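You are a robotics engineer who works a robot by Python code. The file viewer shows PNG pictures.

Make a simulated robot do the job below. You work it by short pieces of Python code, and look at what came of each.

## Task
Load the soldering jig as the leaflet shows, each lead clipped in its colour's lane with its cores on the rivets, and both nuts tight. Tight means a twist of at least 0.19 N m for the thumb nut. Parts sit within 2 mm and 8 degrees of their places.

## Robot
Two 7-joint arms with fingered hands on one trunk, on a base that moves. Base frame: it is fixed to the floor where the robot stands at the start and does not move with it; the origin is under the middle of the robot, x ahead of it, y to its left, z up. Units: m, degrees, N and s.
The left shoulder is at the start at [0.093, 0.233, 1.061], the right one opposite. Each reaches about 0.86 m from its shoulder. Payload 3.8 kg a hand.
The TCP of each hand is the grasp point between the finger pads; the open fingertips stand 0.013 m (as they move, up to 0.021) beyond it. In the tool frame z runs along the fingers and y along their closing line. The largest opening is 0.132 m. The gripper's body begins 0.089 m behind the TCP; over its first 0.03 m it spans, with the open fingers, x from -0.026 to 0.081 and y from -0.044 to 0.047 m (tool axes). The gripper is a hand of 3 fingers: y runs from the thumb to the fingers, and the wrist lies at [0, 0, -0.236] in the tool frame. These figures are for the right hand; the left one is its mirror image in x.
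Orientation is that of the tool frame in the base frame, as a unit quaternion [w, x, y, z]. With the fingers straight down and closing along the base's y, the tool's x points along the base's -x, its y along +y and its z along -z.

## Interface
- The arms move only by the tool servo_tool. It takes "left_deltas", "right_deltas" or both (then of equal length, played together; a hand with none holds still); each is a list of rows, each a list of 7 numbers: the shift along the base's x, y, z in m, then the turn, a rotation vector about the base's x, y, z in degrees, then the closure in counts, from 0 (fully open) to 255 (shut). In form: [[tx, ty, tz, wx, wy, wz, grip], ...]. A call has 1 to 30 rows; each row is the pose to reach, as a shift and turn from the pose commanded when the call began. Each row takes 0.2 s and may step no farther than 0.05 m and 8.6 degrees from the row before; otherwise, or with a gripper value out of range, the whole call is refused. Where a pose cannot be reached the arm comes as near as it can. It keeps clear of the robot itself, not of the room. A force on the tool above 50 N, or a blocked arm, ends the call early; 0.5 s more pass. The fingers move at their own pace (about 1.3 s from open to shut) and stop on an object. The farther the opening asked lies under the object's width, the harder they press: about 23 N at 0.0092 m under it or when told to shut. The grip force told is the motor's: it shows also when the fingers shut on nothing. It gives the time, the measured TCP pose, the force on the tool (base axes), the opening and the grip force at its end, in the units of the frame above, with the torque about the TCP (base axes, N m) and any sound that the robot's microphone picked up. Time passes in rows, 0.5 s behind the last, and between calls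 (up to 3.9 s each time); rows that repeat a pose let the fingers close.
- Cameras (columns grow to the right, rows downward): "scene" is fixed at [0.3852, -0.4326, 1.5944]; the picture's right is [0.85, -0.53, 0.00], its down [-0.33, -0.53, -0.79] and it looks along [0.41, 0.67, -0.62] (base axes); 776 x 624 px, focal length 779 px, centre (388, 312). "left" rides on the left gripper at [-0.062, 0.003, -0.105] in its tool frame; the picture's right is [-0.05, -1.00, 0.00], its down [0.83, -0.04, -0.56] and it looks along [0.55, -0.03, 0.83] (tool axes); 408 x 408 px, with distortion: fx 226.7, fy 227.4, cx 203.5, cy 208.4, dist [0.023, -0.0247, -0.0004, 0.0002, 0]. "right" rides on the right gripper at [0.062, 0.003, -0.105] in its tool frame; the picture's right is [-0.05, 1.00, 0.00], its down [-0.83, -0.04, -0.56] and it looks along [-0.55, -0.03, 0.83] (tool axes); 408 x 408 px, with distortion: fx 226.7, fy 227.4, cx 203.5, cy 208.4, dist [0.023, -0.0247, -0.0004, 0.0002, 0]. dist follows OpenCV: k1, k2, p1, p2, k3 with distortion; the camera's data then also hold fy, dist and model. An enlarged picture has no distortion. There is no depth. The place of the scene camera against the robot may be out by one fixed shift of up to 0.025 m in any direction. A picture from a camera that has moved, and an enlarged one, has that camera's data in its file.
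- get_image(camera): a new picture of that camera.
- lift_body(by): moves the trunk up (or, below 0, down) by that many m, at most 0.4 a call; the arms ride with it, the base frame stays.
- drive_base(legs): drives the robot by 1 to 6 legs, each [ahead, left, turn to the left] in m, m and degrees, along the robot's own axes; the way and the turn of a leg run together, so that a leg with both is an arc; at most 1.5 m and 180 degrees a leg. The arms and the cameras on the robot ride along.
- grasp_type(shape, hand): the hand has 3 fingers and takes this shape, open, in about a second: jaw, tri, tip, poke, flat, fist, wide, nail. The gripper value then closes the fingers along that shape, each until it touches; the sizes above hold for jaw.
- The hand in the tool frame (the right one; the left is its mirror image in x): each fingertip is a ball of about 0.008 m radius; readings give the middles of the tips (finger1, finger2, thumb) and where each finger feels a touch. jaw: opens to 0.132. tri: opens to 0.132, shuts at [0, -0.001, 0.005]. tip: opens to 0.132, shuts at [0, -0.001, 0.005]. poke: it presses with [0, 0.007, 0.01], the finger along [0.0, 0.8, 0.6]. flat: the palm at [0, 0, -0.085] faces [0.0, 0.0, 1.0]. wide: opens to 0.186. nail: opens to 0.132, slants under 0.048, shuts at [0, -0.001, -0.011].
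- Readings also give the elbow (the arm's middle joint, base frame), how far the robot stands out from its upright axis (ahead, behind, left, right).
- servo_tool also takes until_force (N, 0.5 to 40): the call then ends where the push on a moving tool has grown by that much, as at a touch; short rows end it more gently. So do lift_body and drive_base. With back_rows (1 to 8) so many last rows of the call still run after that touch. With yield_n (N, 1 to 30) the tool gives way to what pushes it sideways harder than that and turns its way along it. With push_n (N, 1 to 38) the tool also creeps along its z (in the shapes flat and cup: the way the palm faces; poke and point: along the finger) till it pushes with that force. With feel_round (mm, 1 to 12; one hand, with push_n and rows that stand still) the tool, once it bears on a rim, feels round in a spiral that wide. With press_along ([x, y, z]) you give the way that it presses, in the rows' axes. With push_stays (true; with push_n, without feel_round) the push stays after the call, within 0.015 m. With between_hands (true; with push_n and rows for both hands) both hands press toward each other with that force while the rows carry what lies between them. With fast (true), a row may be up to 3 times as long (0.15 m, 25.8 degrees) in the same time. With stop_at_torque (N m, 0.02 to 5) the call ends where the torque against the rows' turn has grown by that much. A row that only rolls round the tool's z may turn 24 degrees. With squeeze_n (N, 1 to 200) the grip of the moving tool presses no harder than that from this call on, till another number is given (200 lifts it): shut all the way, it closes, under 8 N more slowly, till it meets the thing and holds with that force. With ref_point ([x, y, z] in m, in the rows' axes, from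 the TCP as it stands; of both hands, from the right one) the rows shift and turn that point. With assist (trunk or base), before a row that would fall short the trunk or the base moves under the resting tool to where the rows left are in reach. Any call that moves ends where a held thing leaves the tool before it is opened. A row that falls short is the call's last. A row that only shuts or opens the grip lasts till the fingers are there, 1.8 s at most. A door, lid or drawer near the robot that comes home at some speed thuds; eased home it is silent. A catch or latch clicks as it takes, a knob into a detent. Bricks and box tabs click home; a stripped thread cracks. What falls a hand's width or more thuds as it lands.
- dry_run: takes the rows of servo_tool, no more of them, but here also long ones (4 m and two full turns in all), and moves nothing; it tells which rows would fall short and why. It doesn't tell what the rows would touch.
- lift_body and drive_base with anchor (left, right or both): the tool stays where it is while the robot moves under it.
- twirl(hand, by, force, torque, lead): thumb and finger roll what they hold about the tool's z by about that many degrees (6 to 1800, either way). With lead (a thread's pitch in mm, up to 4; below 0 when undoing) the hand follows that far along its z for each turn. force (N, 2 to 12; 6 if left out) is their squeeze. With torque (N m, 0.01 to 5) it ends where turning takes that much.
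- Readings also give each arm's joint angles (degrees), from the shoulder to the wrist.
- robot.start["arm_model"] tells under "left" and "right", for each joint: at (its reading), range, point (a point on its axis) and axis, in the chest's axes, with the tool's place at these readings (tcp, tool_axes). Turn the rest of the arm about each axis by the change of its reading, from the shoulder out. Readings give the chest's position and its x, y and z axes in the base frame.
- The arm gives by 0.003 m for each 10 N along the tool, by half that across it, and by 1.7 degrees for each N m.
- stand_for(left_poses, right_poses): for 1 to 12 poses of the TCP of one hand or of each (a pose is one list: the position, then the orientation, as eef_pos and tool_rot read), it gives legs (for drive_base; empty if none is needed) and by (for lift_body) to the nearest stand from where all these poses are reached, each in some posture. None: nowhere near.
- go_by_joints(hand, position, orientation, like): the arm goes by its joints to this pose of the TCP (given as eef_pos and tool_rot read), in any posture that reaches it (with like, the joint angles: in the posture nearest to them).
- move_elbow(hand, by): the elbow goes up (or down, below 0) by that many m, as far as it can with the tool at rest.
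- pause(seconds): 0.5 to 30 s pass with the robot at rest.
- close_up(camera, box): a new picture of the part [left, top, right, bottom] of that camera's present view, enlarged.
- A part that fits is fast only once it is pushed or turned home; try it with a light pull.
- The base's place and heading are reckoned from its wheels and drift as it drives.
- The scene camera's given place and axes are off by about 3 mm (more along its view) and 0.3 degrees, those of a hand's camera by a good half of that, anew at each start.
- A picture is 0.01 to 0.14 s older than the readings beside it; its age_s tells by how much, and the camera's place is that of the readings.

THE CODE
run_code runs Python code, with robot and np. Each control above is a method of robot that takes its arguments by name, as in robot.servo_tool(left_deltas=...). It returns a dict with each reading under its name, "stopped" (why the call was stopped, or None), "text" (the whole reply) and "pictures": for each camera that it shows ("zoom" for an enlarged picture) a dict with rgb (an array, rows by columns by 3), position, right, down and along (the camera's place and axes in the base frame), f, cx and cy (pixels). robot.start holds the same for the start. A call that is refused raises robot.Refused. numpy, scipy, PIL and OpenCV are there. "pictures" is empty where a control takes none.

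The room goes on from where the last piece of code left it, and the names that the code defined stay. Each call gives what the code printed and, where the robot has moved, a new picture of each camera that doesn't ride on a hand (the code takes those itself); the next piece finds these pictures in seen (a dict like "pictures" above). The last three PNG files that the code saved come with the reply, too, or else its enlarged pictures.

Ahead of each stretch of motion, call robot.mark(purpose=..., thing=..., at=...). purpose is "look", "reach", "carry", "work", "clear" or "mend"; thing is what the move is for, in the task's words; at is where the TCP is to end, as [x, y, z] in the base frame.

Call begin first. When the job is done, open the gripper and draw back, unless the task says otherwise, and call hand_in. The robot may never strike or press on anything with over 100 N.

Request:
begin()

```text
The code runs in /workdir/runs/start0.
time_s: 0.0
left_eef_pos: [0.3972, 0.4616, 1.0507]
left_tool_rot: [0.0, -0.001, 1.0, 0.0]
left_force: [-0.5, 0.5, -0.3]
left_moment: [-0.01, 0.01, 0.03]
left_grip_width: 0.1319
left_grasp_force: 0.1
left_shape: jaw
left_fingertips: [[-0.0118, 0.0748, 0.0053], [0.0118, 0.0737, 0.0046], [0.0004, -0.0749, 0.0044]]
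left_joint angles: [134.2, 17.7, 75.9, 100.5, -110.6, -115.2, -7.0]
left_elbow: [0.4012, 0.1952, 1.1515]
right_eef_pos: [0.3712, 0.0222, 1.069]
right_tool_rot: [0.0, 0.0, 1.0, 0.0]
right_force: [0.0, 0.9, 0.1]
right_moment: [0.03, -0.02, -0.01]
right_grip_width: 0.1317
right_grasp_force: 0.0
right_shape: jaw
right_fingertips: [[0.0124, 0.0737, 0.0047], [-0.0117, 0.0743, 0.0052], [-0.0002, -0.0749, 0.0037]]
right_joint angles: [133.4, 35.6, -49.8, 98.5, 113.3, -115.2, 11.7]
right_elbow: [0.3983, -0.2422, 1.1719]
trunk travel left (down, up): [-0.35, 0.132]
robot x, y, heading: [-0.0027, 0.0008, -0.1]
stands out: [0.484, 0.28, 0.545, 0.311]
chest position: [0.0462, -0.0003, 1.0486]
chest axes: [[0.874, 0.0, -0.4859], [0.0, 1.0, 0.0], [0.4859, 0.0, 0.874]]
at 0 s; pictures: scene
```

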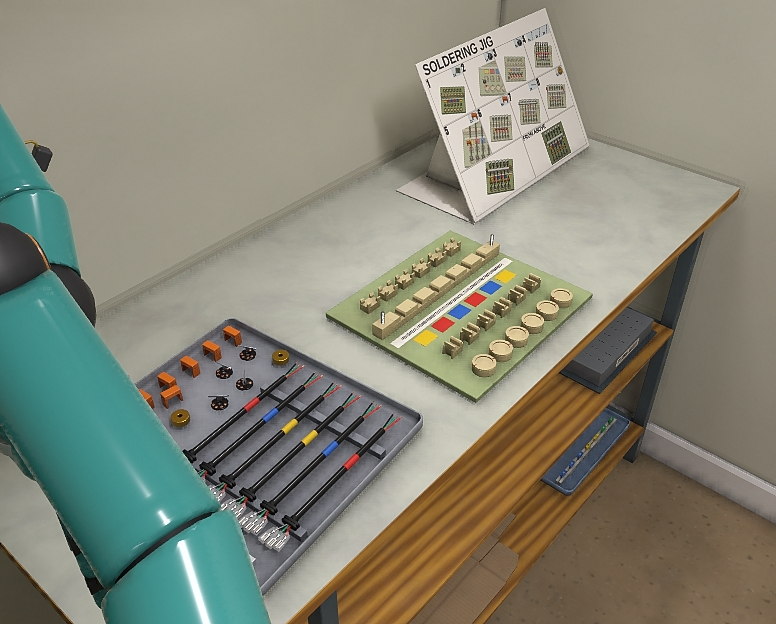

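```python
from PIL import Image
import json
print(robot.start.keys())
print(robot.start['arm_model'])
def save(p,name,scale=1):
    im=Image.fromarray(p['rgb'].astype('uint8'))
    if scale!=1: im=im.resize((int(im.width*scale),int(im.height*scale)),Image.LANCZOS)
    im.save(name)
r=robot.close_up(camera='scene',box=[400,0,620,230])
print(r['pictures'].keys(), r['pictures']['zoom']['rgb'].shape)
save(r['pictures']['zoom'],'a.png')
r=robot.close_up(camera='scene',box=[310,210,610,420])
save(r['pictures']['zoom'],'b.png')
r=robot.close_up(camera='scene',box=[120,300,440,610])
save(r['pictures']['zoom'],'c.png')
```

```text
dict_keys(['stopped', 'text', 'time_s', 'left_eef_pos', 'left_tool_rot', 'left_force', 'left_moment', 'left_grip_width', 'left_grasp_force', 'left_shape', 'left_fingertips', 'left_joint angles', 'left_elbow', 'right_eef_pos', 'right_tool_rot', 'right_force', 'right_moment', 'right_grip_width', 'right_grasp_force', 'right_shape', 'right_fingertips', 'right_joint angles', 'right_elbow', 'trunk travel left (down, up)', 'robot x, y, heading', 'stands out', 'chest position', 'chest axes', 'pictures', 'arm_model'])
{'left': {'at': [134.21, 17.71, 75.93, 100.5, -110.65, -115.17, -7.02], 'range': [[-66.0, 170.0], [-23.0, 147.0], [-147.0, 147.0], [2.0, 144.0], [-164.0, 164.0], [-115.0, 115.0], [-172.0, 172.0]], 'point': [[0.02, 0.1739, 0.0], [0.0346, 0.2327, 0.0331], [0.1039, 0.2136, 0.0978], [0.2605, 0.195, 0.2619], [0.2515, 0.2795, 0.3141], [0.1901, 0.4613, 0.3784], [0.2168, 0.4613, 0.3303]], 'axis': [[0.0, -0.9553, -0.2955], [-0.6973, -0.2118, 0.6848], [-0.7168, 0.1974, -0.6688], [-0.6748, -0.4381, 0.5939], [0.3035, -0.8983, -0.3179], [0.8675, 0.1224, 0.4822], [-0.4859, 0.0, 0.874]], 'slides': [False, False, False, False, False, False, False], 'tcp': [0.3049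, 0.4613, 0.1718], 'tool_axes': [[-0.874, -0.0001, -0.4859], [-0.0001, 1.0, 0.0], [0.4859, 0.0, -0.874]]}, 'right': {'at': [133.37, 35.65, -49.77, 98.54, 113.28, -115.16, 11.71], 'range': [[-66.0, 170.0], [-23.0, 147.0], [-147.0, 147.0], [2.0, 144.0], [-164.0, 164.0], [-115.0, 115.0], [-172.0, 172.0]], 'point': [[0.02, -0.1739, 0.0], [0.0348, -0.2327, 0.0329], [0.1015, -0.2434, 0.1021], [0.2492, -0.2422, 0.2753], [0.2332, -0.1572, 0.3248], [0.1589, 0.0222, 0.382], [0.1856, 0.0222, 0.3339]], 'axis': [[0.0, -0.9553, 0.2955], [0.6867, -0.2148, -0.6945], [0.6895, -0.11, 0.7159], [-0.673, -0.4627, 0.5771], [-0.3672, 0.8862, 0.2824], [0.8558, 0.203, 0.4758], [0.4859, 0.0, -0.874]], 'slides': [False, False, False, False, False, False, False], 'tcp': [0.2738, 0.0222, 0.1754], 'tool_axes': [[-0.874, 0.0, -0.4859], [0.0, 1.0, 0.0], [0.4859, 0.0, -0.874]]}}
dict_keys(['zoom']) (624, 776, 3)
at 0 s; pictures: a.png, b.png, c.png
```

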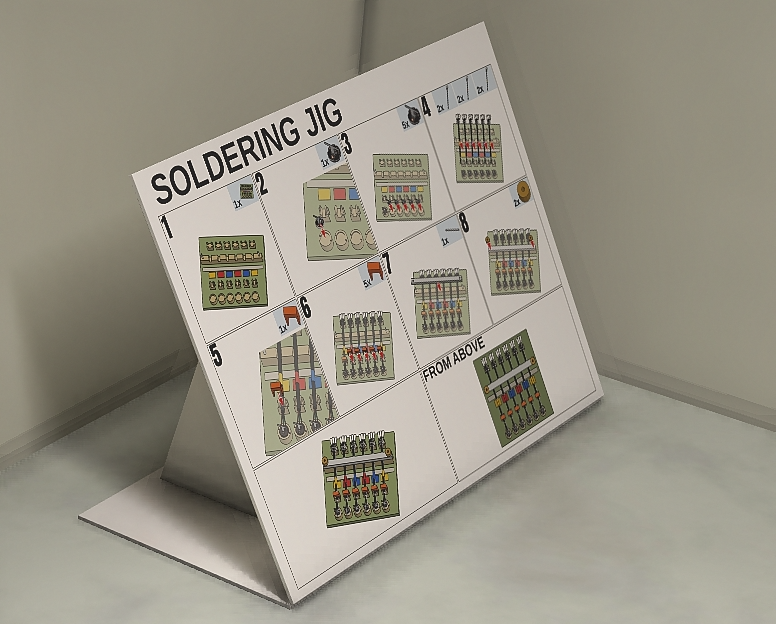

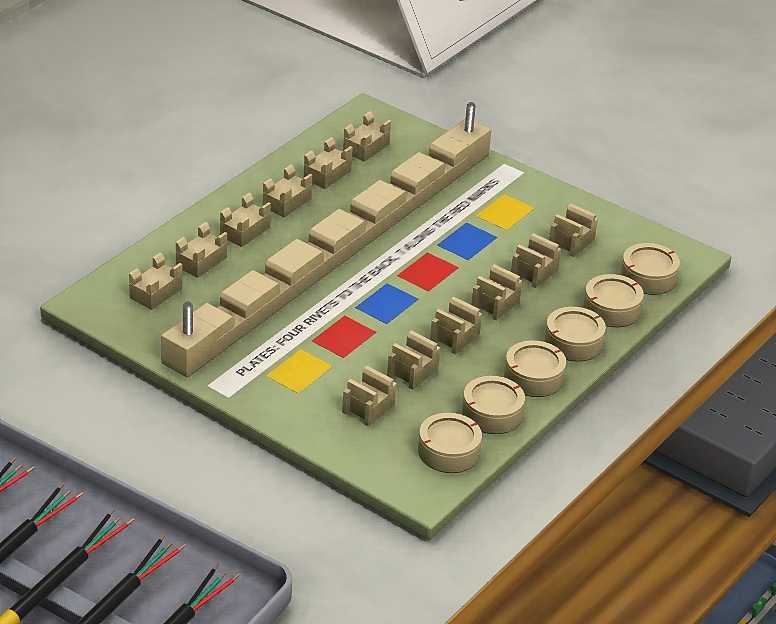

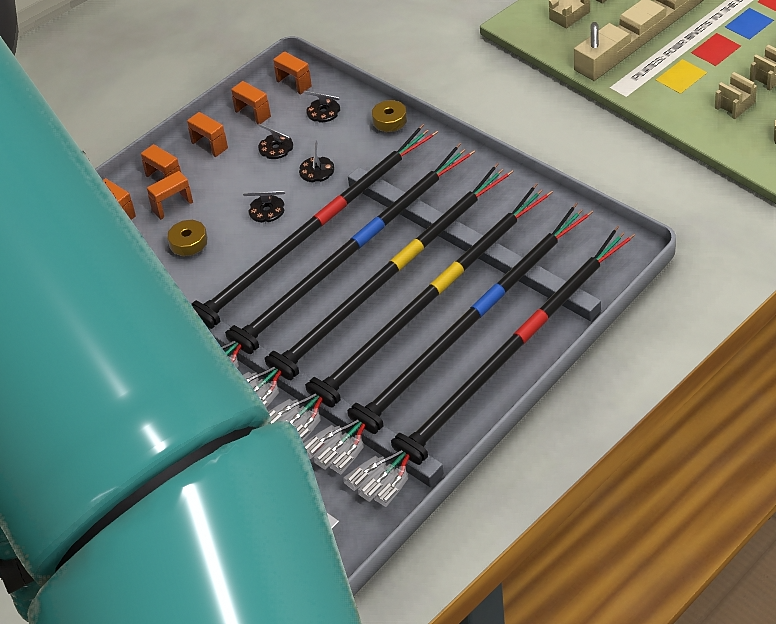

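```python
import cv2
def zoom(cam,box):
    return robot.close_up(camera=cam,box=list(box))['pictures']['zoom']
z=zoom('scene',[420,40,540,136]); save(z,'a.png',1.6)
print({k:v for k,v in z.items() if k!='rgb'})
z=zoom('scene',[480,10,600,106]); save(z,'b.png',1.6)
z=zoom('scene',[450,100,580,205]); save(z,'c.png',1.6)
```

```text
{'position': array([ 0.3852, -0.4326,  1.5944]), 'right': array([ 0.849 , -0.5284,  0.    ]), 'down': array([-0.327 , -0.5254, -0.7855]), 'along': array([ 0.415 ,  0.6669, -0.6188]), 'f': 5039.4, 'cx': -206.9, 'cy': 1760.5, 'age_s': 0.046}
at 0 s; pictures: a.png, b.png, c.png
```

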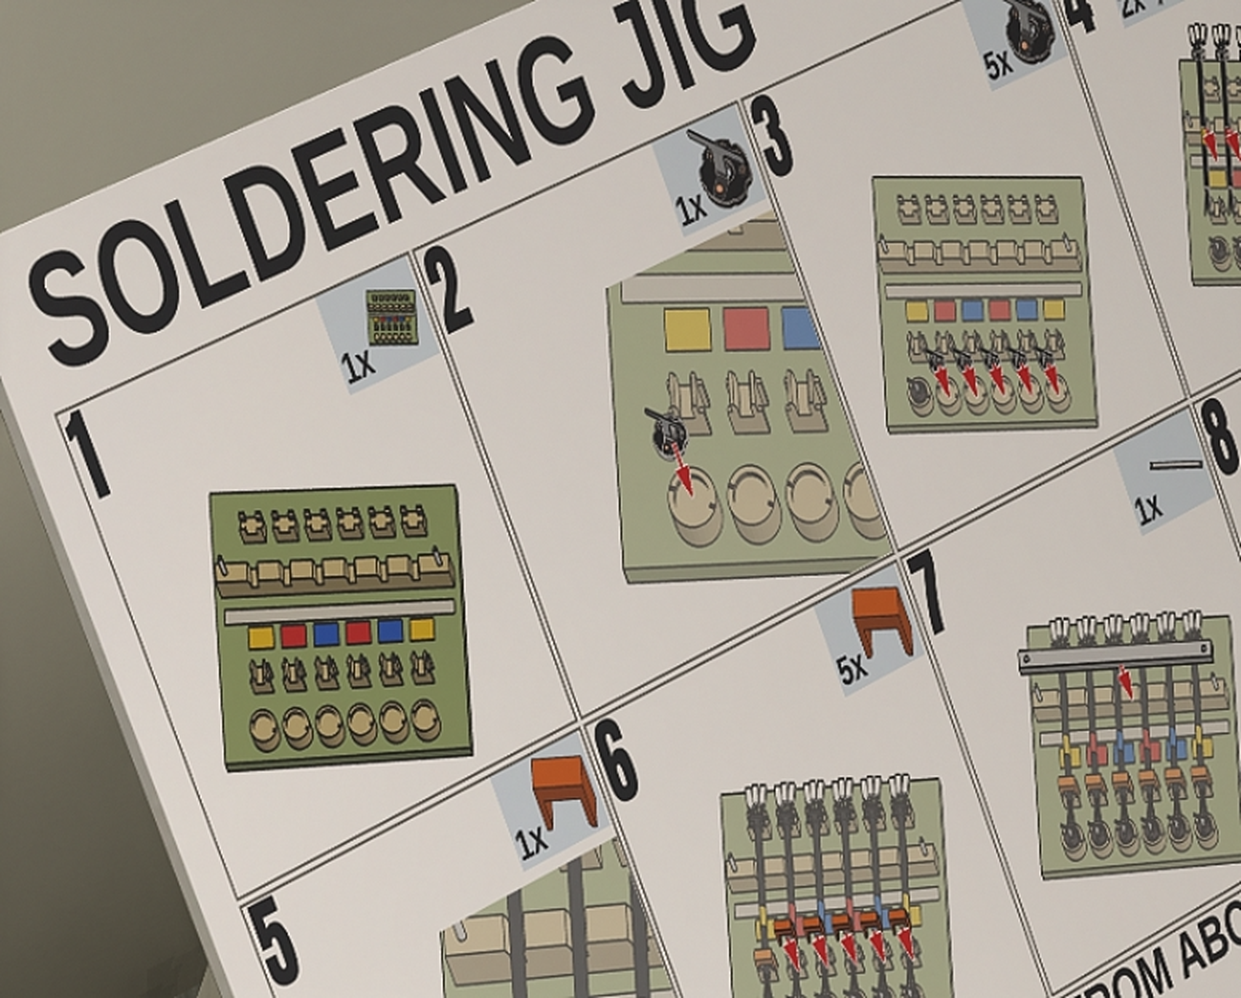

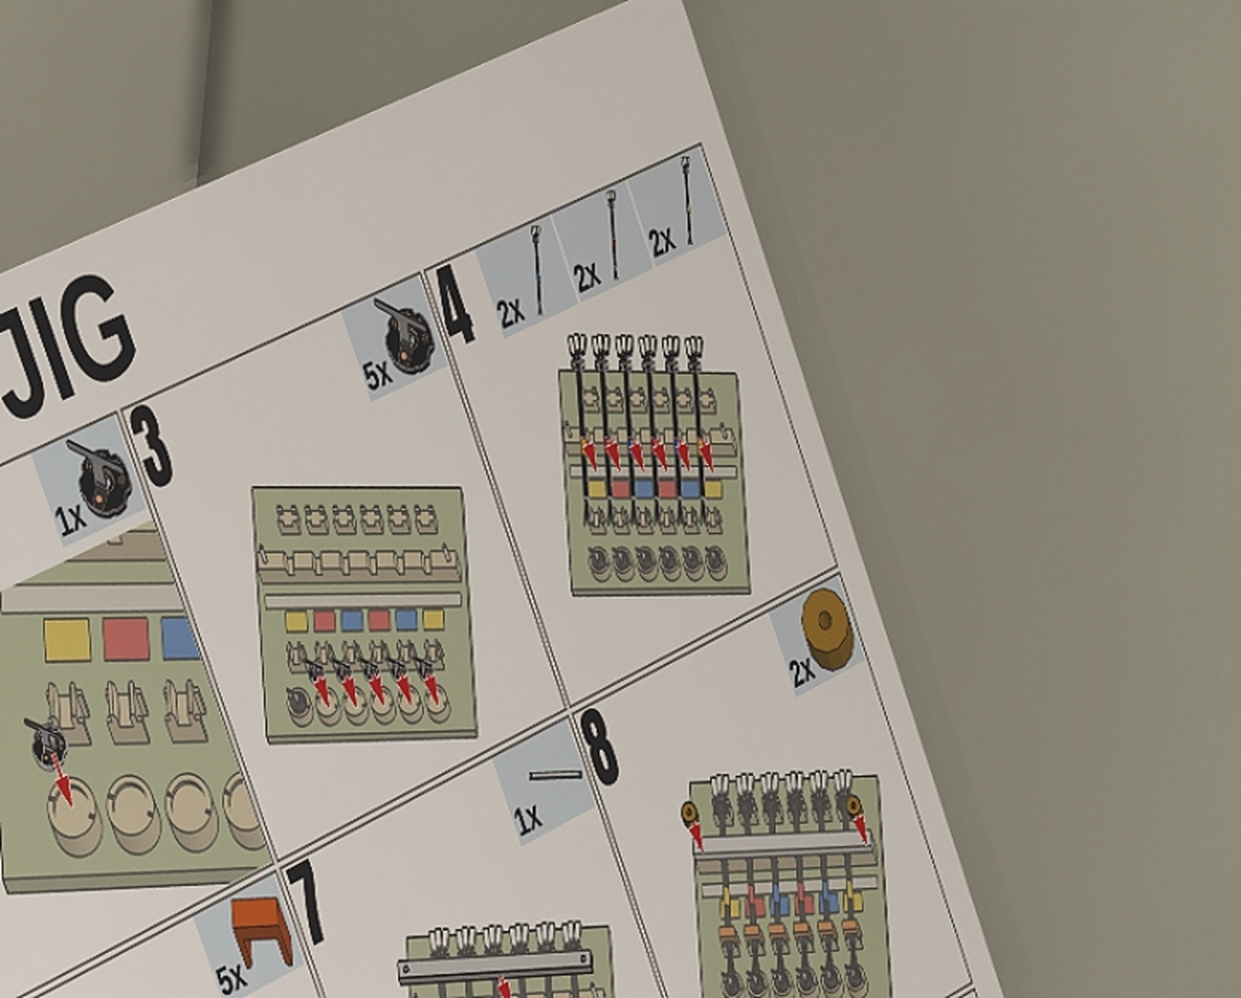

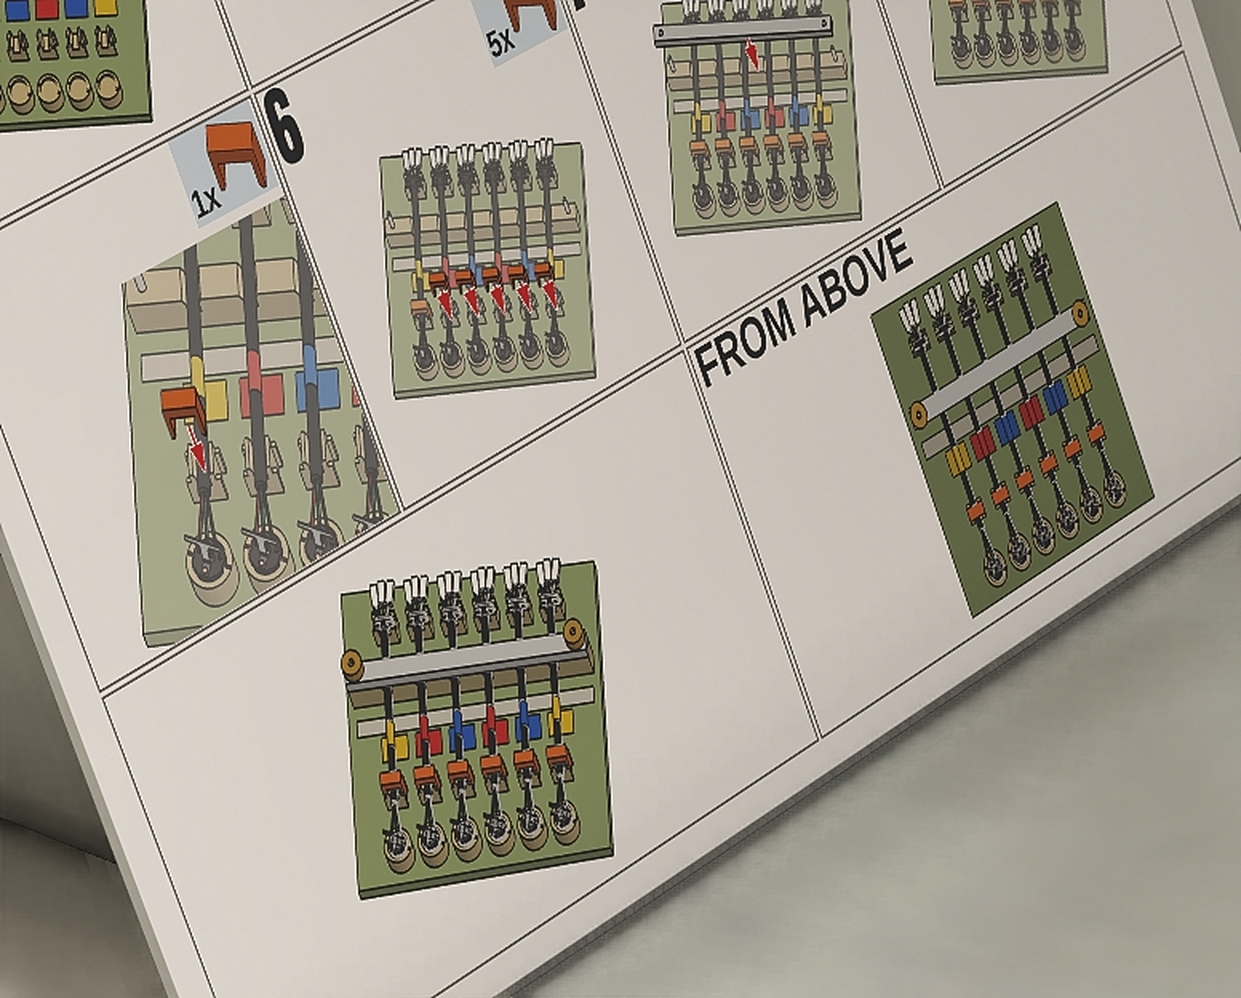

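```python
for c in ['left','right']:
    p=robot.get_image(camera=c)['pictures'][c]
    print({k:v for k,v in p.items() if k!='rgb'})
    save(p,c+'.png',2)
```

```text
{'position': array([0.4569, 0.4651, 1.1575]), 'right': array([ 5.150e-02, -9.986e-01, -2.000e-04]), 'down': array([-0.8302, -0.0429,  0.5558]), 'along': array([-0.555 , -0.0285, -0.8313]), 'f': 226.7, 'cx': 203.5, 'cy': 208.4, 'fy': 227.4, 'dist': array([ 0.023 , -0.0247, -0.0004,  0.0002,  0.    ]), 'model': 'radial', 'age_s': 0.024}
{'position': array([0.3083, 0.0259, 1.175 ]), 'right': array([0.0532, 0.9985, 0.0012]), 'down': array([ 0.8297, -0.0448,  0.5565]), 'along': array([ 0.5558, -0.0285, -0.8309]), 'f': 226.7, 'cx': 203.5, 'cy': 208.4, 'fy': 227.4, 'dist': array([ 0.023 , -0.0247, -0.0004,  0.0002,  0.    ]), 'model': 'radial', 'age_s': 0.017}
at 0 s; pictures: left.png, right.png
```

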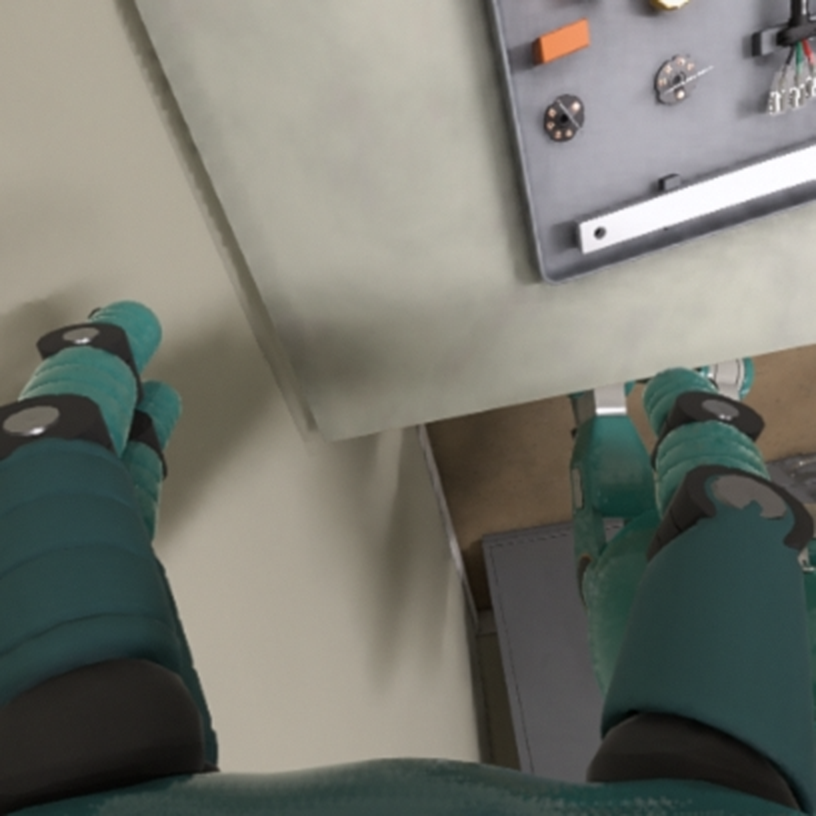

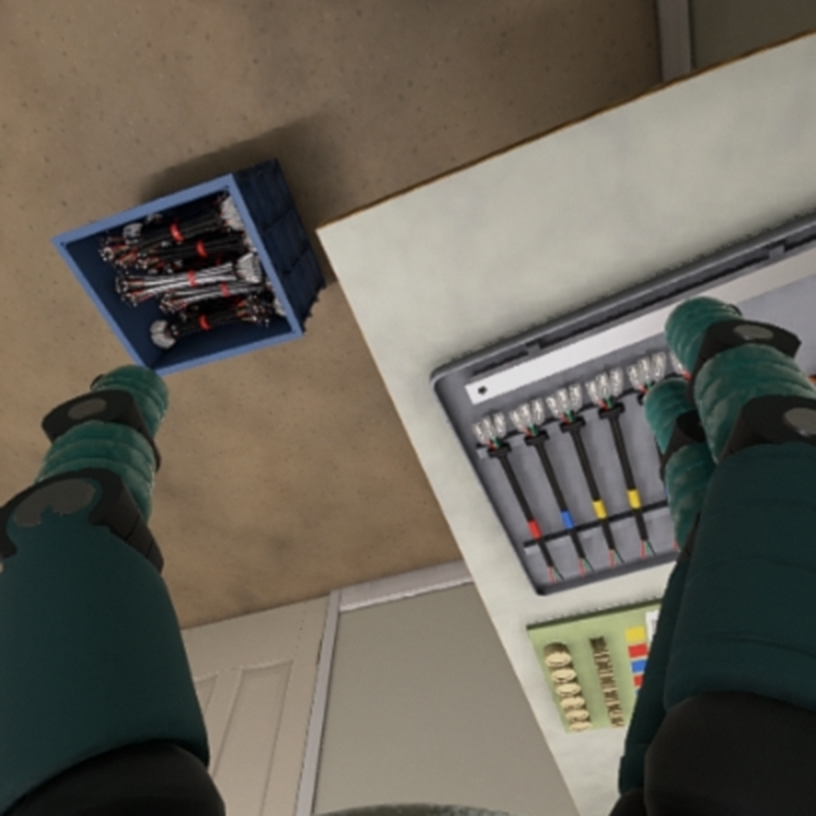

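```python
from scipy.spatial.transform import Rotation as Rot
from scipy.optimize import least_squares
from PIL import ImageDraw
def ray(p,u,v):
    fx=p['f']; fy=p.get('fy',fx)
    if 'dist' in p:
        K=np.array([[fx,0,p['cx']],[0,fy,p['cy']],[0,0,1]])
        x,y=cv2.undistortPoints(np.array([[[u,v]]],float),K,np.array(p['dist'])).ravel()
    else:
        x=(u-p['cx'])/fx; y=(v-p['cy'])/fy
    d=np.array(p['along'])+x*np.array(p['right'])+y*np.array(p['down'])
    return np.array(p['position'],float),d/np.linalg.norm(d)
def onz(p,u,v,z):
    o,d=ray(p,u,v); return o+d*(z-o[2])/d[2]
def proj(p,X):
    X=np.asarray(X,float); q=X-np.array(p['position'])
    zc=q@p['along']; x=(q@p['right'])/zc; y=(q@p['down'])/zc
    if 'dist' in p:
        k1,k2,p1,p2,k3=p['dist']; r2=x*x+y*y; s=1+k1*r2+k2*r2*r2+k3*r2**3
        x,y=x*s+2*p1*x*y+p2*(r2+2*x*x), y*s+p1*(r2+2*y*y)+2*p2*x*y
    return np.stack([p['cx']+p['f']*x,p['cy']+p.get('fy',p['f'])*y],-1)
def tri(rays):
    A=np.zeros((3,3));b=np.zeros(3)
    for o,d in rays:
        M=np.eye(3)-np.outer(d,d);A+=M;b+=M@o
    X=np.linalg.solve(A,b)
    return X,[float(np.linalg.norm(np.cross(X-o,d))) for o,d in rays]
np.set_printoptions(precision=4,suppress=True,linewidth=150)
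S0=robot.get_image(camera='scene')['pictures']['scene']
L0=robot.get_image(camera='left')['pictures']['left']
R0=robot.get_image(camera='right')['pictures']['right']
zr=zoom('right',[205,150,345,310]); save(zr,'a.png',2)
print({k:v for k,v in zr.items() if k!='rgb'},zr['rgb'].shape)
zl=zoom('left',[245,0,408,163]); save(zl,'b.png',2)
zr2=zoom('right',[250,280,350,380]); save(zr2,'c.png',2)
```

```text
{'position': array([0.3083, 0.0259, 1.175 ]), 'right': array([0.0532, 0.9985, 0.0012]), 'down': array([ 0.8297, -0.0448,  0.5565]), 'along': array([ 0.5558, -0.0285, -0.8309]), 'f': 581.3, 'cx': 21.4, 'cy': 148.9, 'age_s': 0.017} (408, 408, 3)
at 0 s; pictures: a.png, b.png, c.png
```

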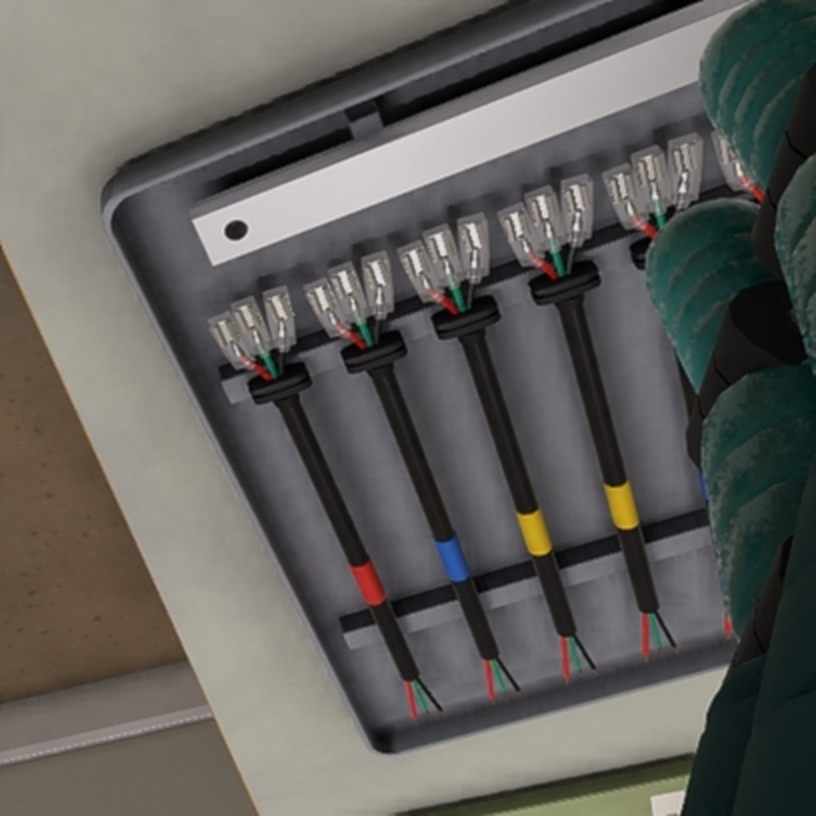

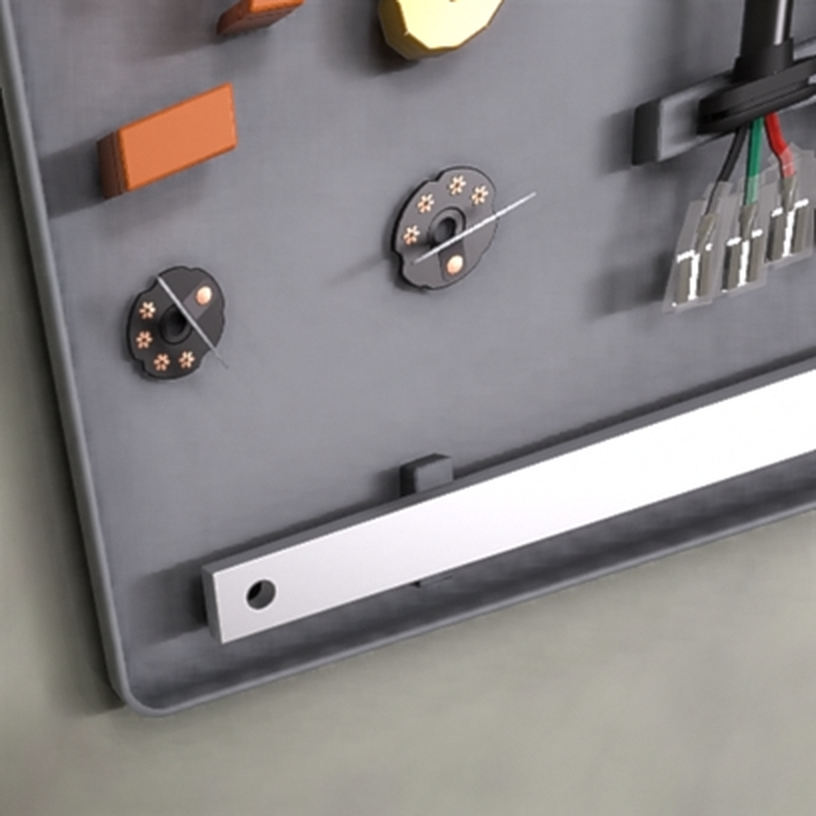

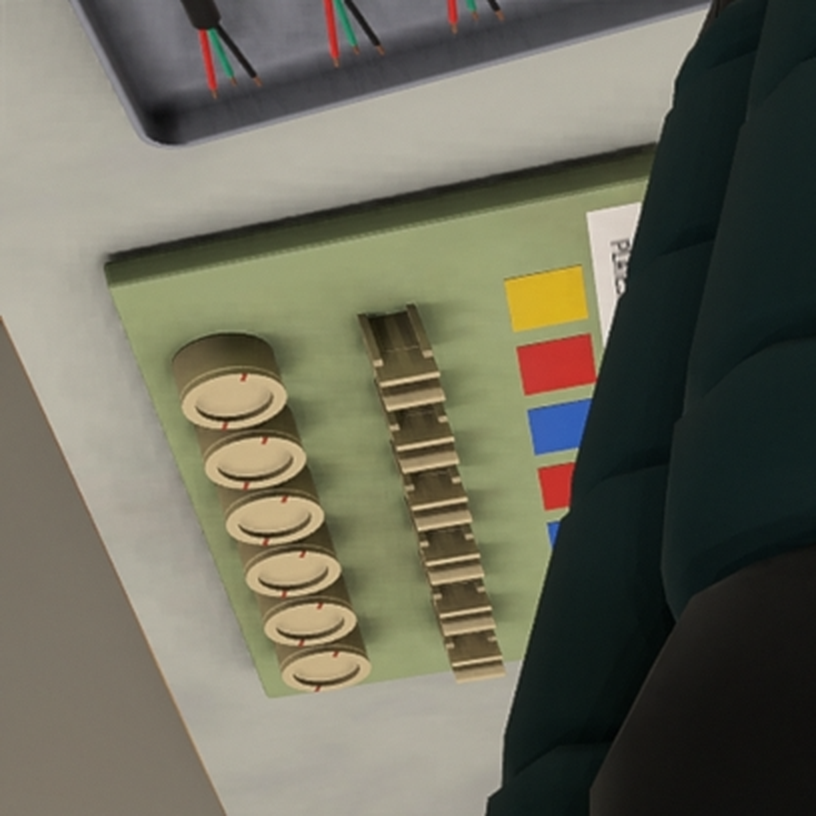

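```python
zA=zoom('scene',[420,290,550,394]); save(zA,'a.png',1.8)
zB=zoom('scene',[340,250,470,354]); save(zB,'b.png',1.8)
zC=zoom('scene',[165,315,295,419]); save(zC,'c.png',1.8)
```

```text
at 0 s; pictures: a.png, b.png, c.png
```

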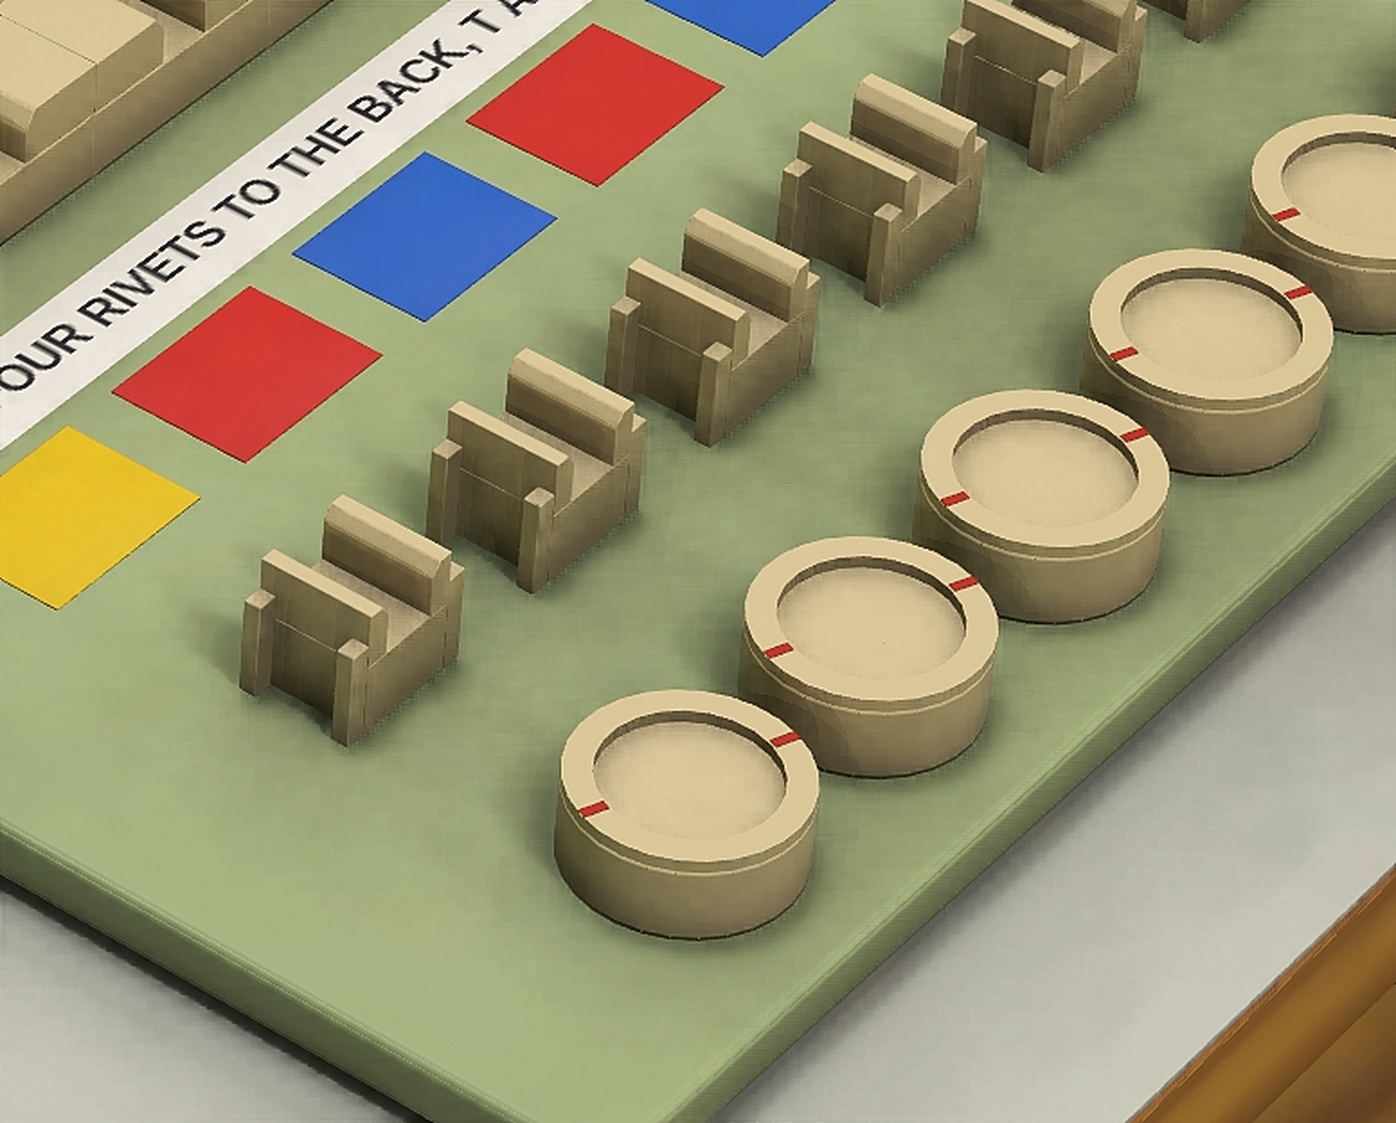

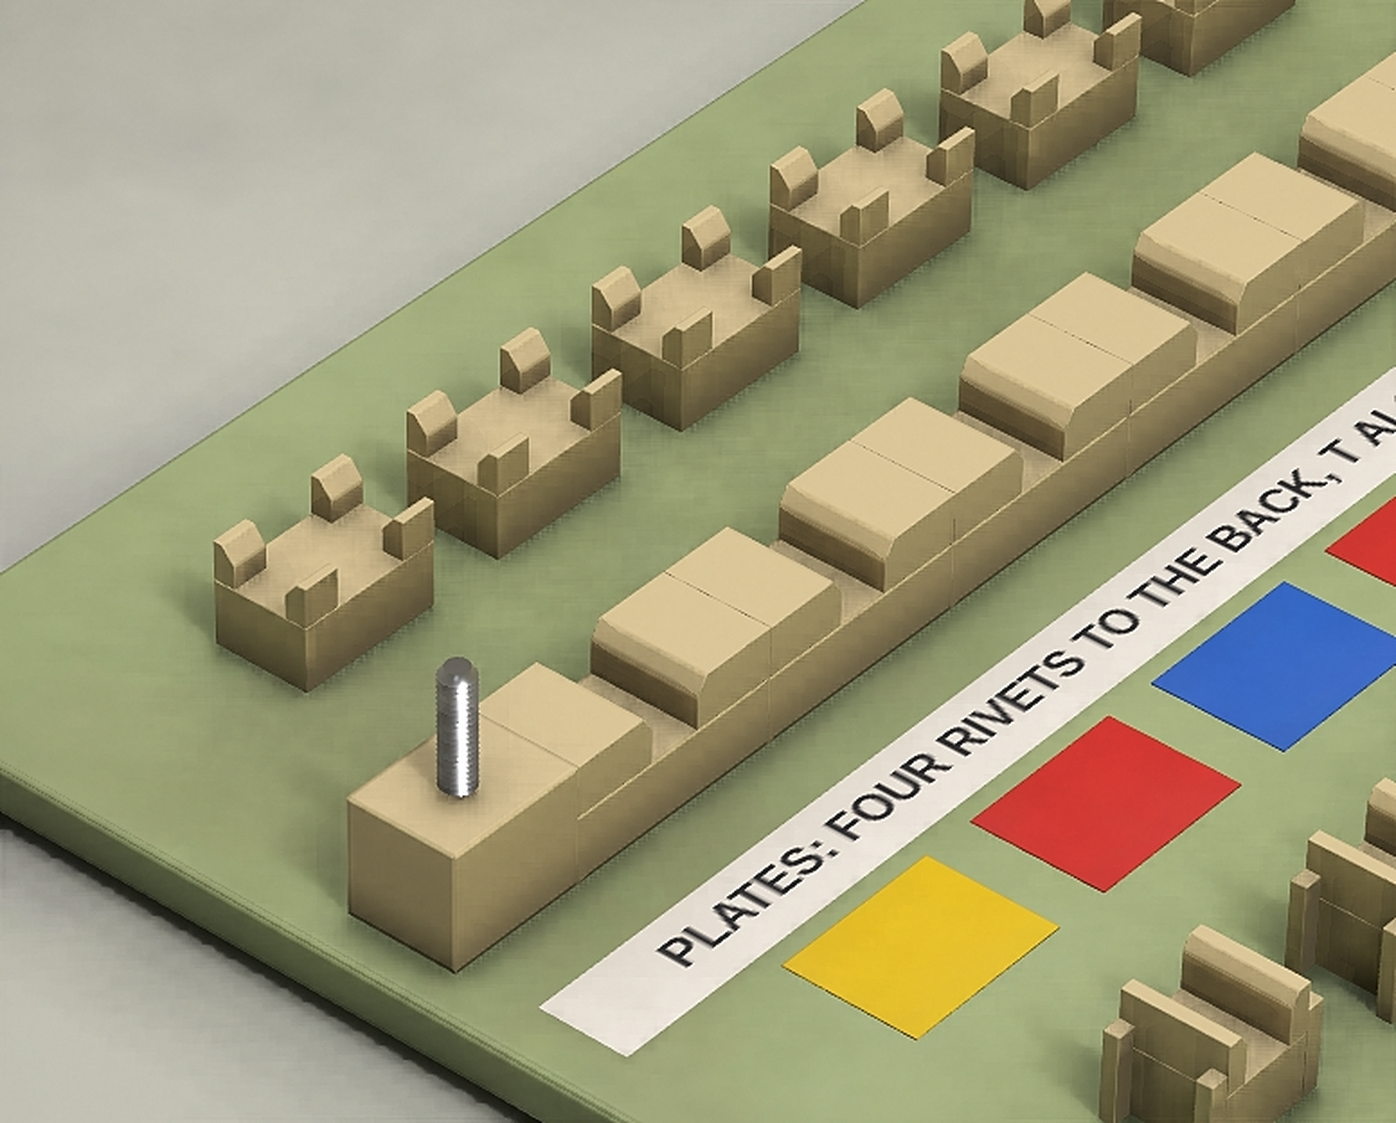

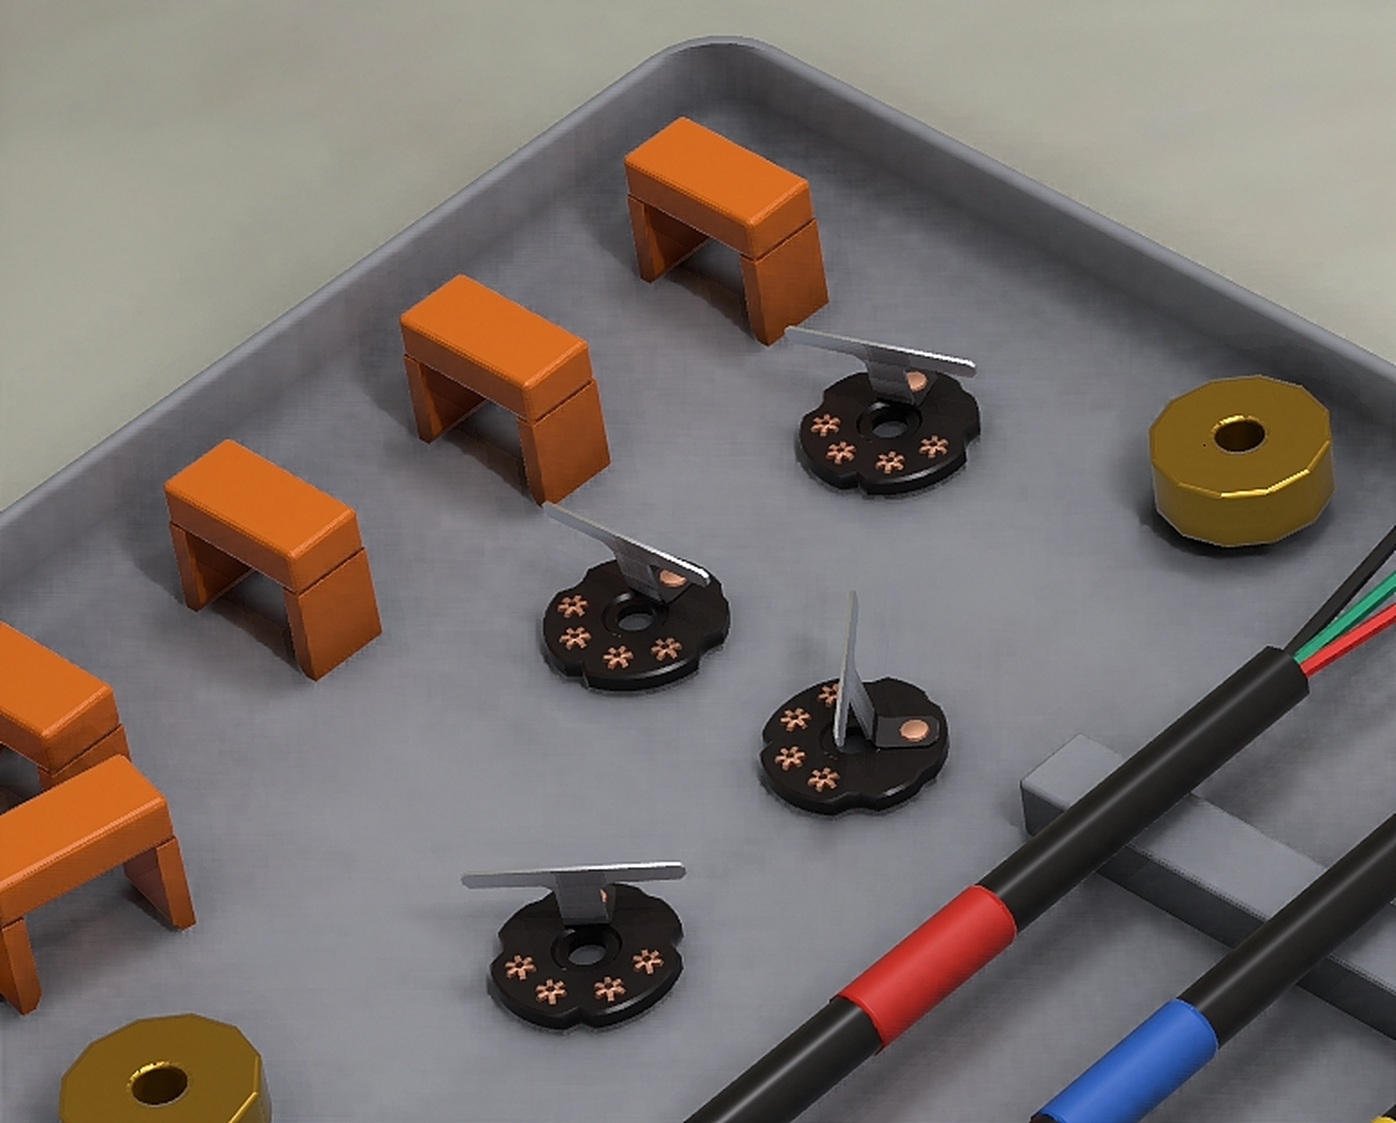

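```python
zD=zoom('scene',[190,455,320,559]); save(zD,'a.png',1.8)
zE=zoom('scene',[430,220,590,348]); save(zE,'b.png',1.8)
zF=zoom('scene',[520,110,590,175]); 
save(zF,'c.png',1.6)
```

```text
at 0 s; pictures: a.png, b.png, c.png
```

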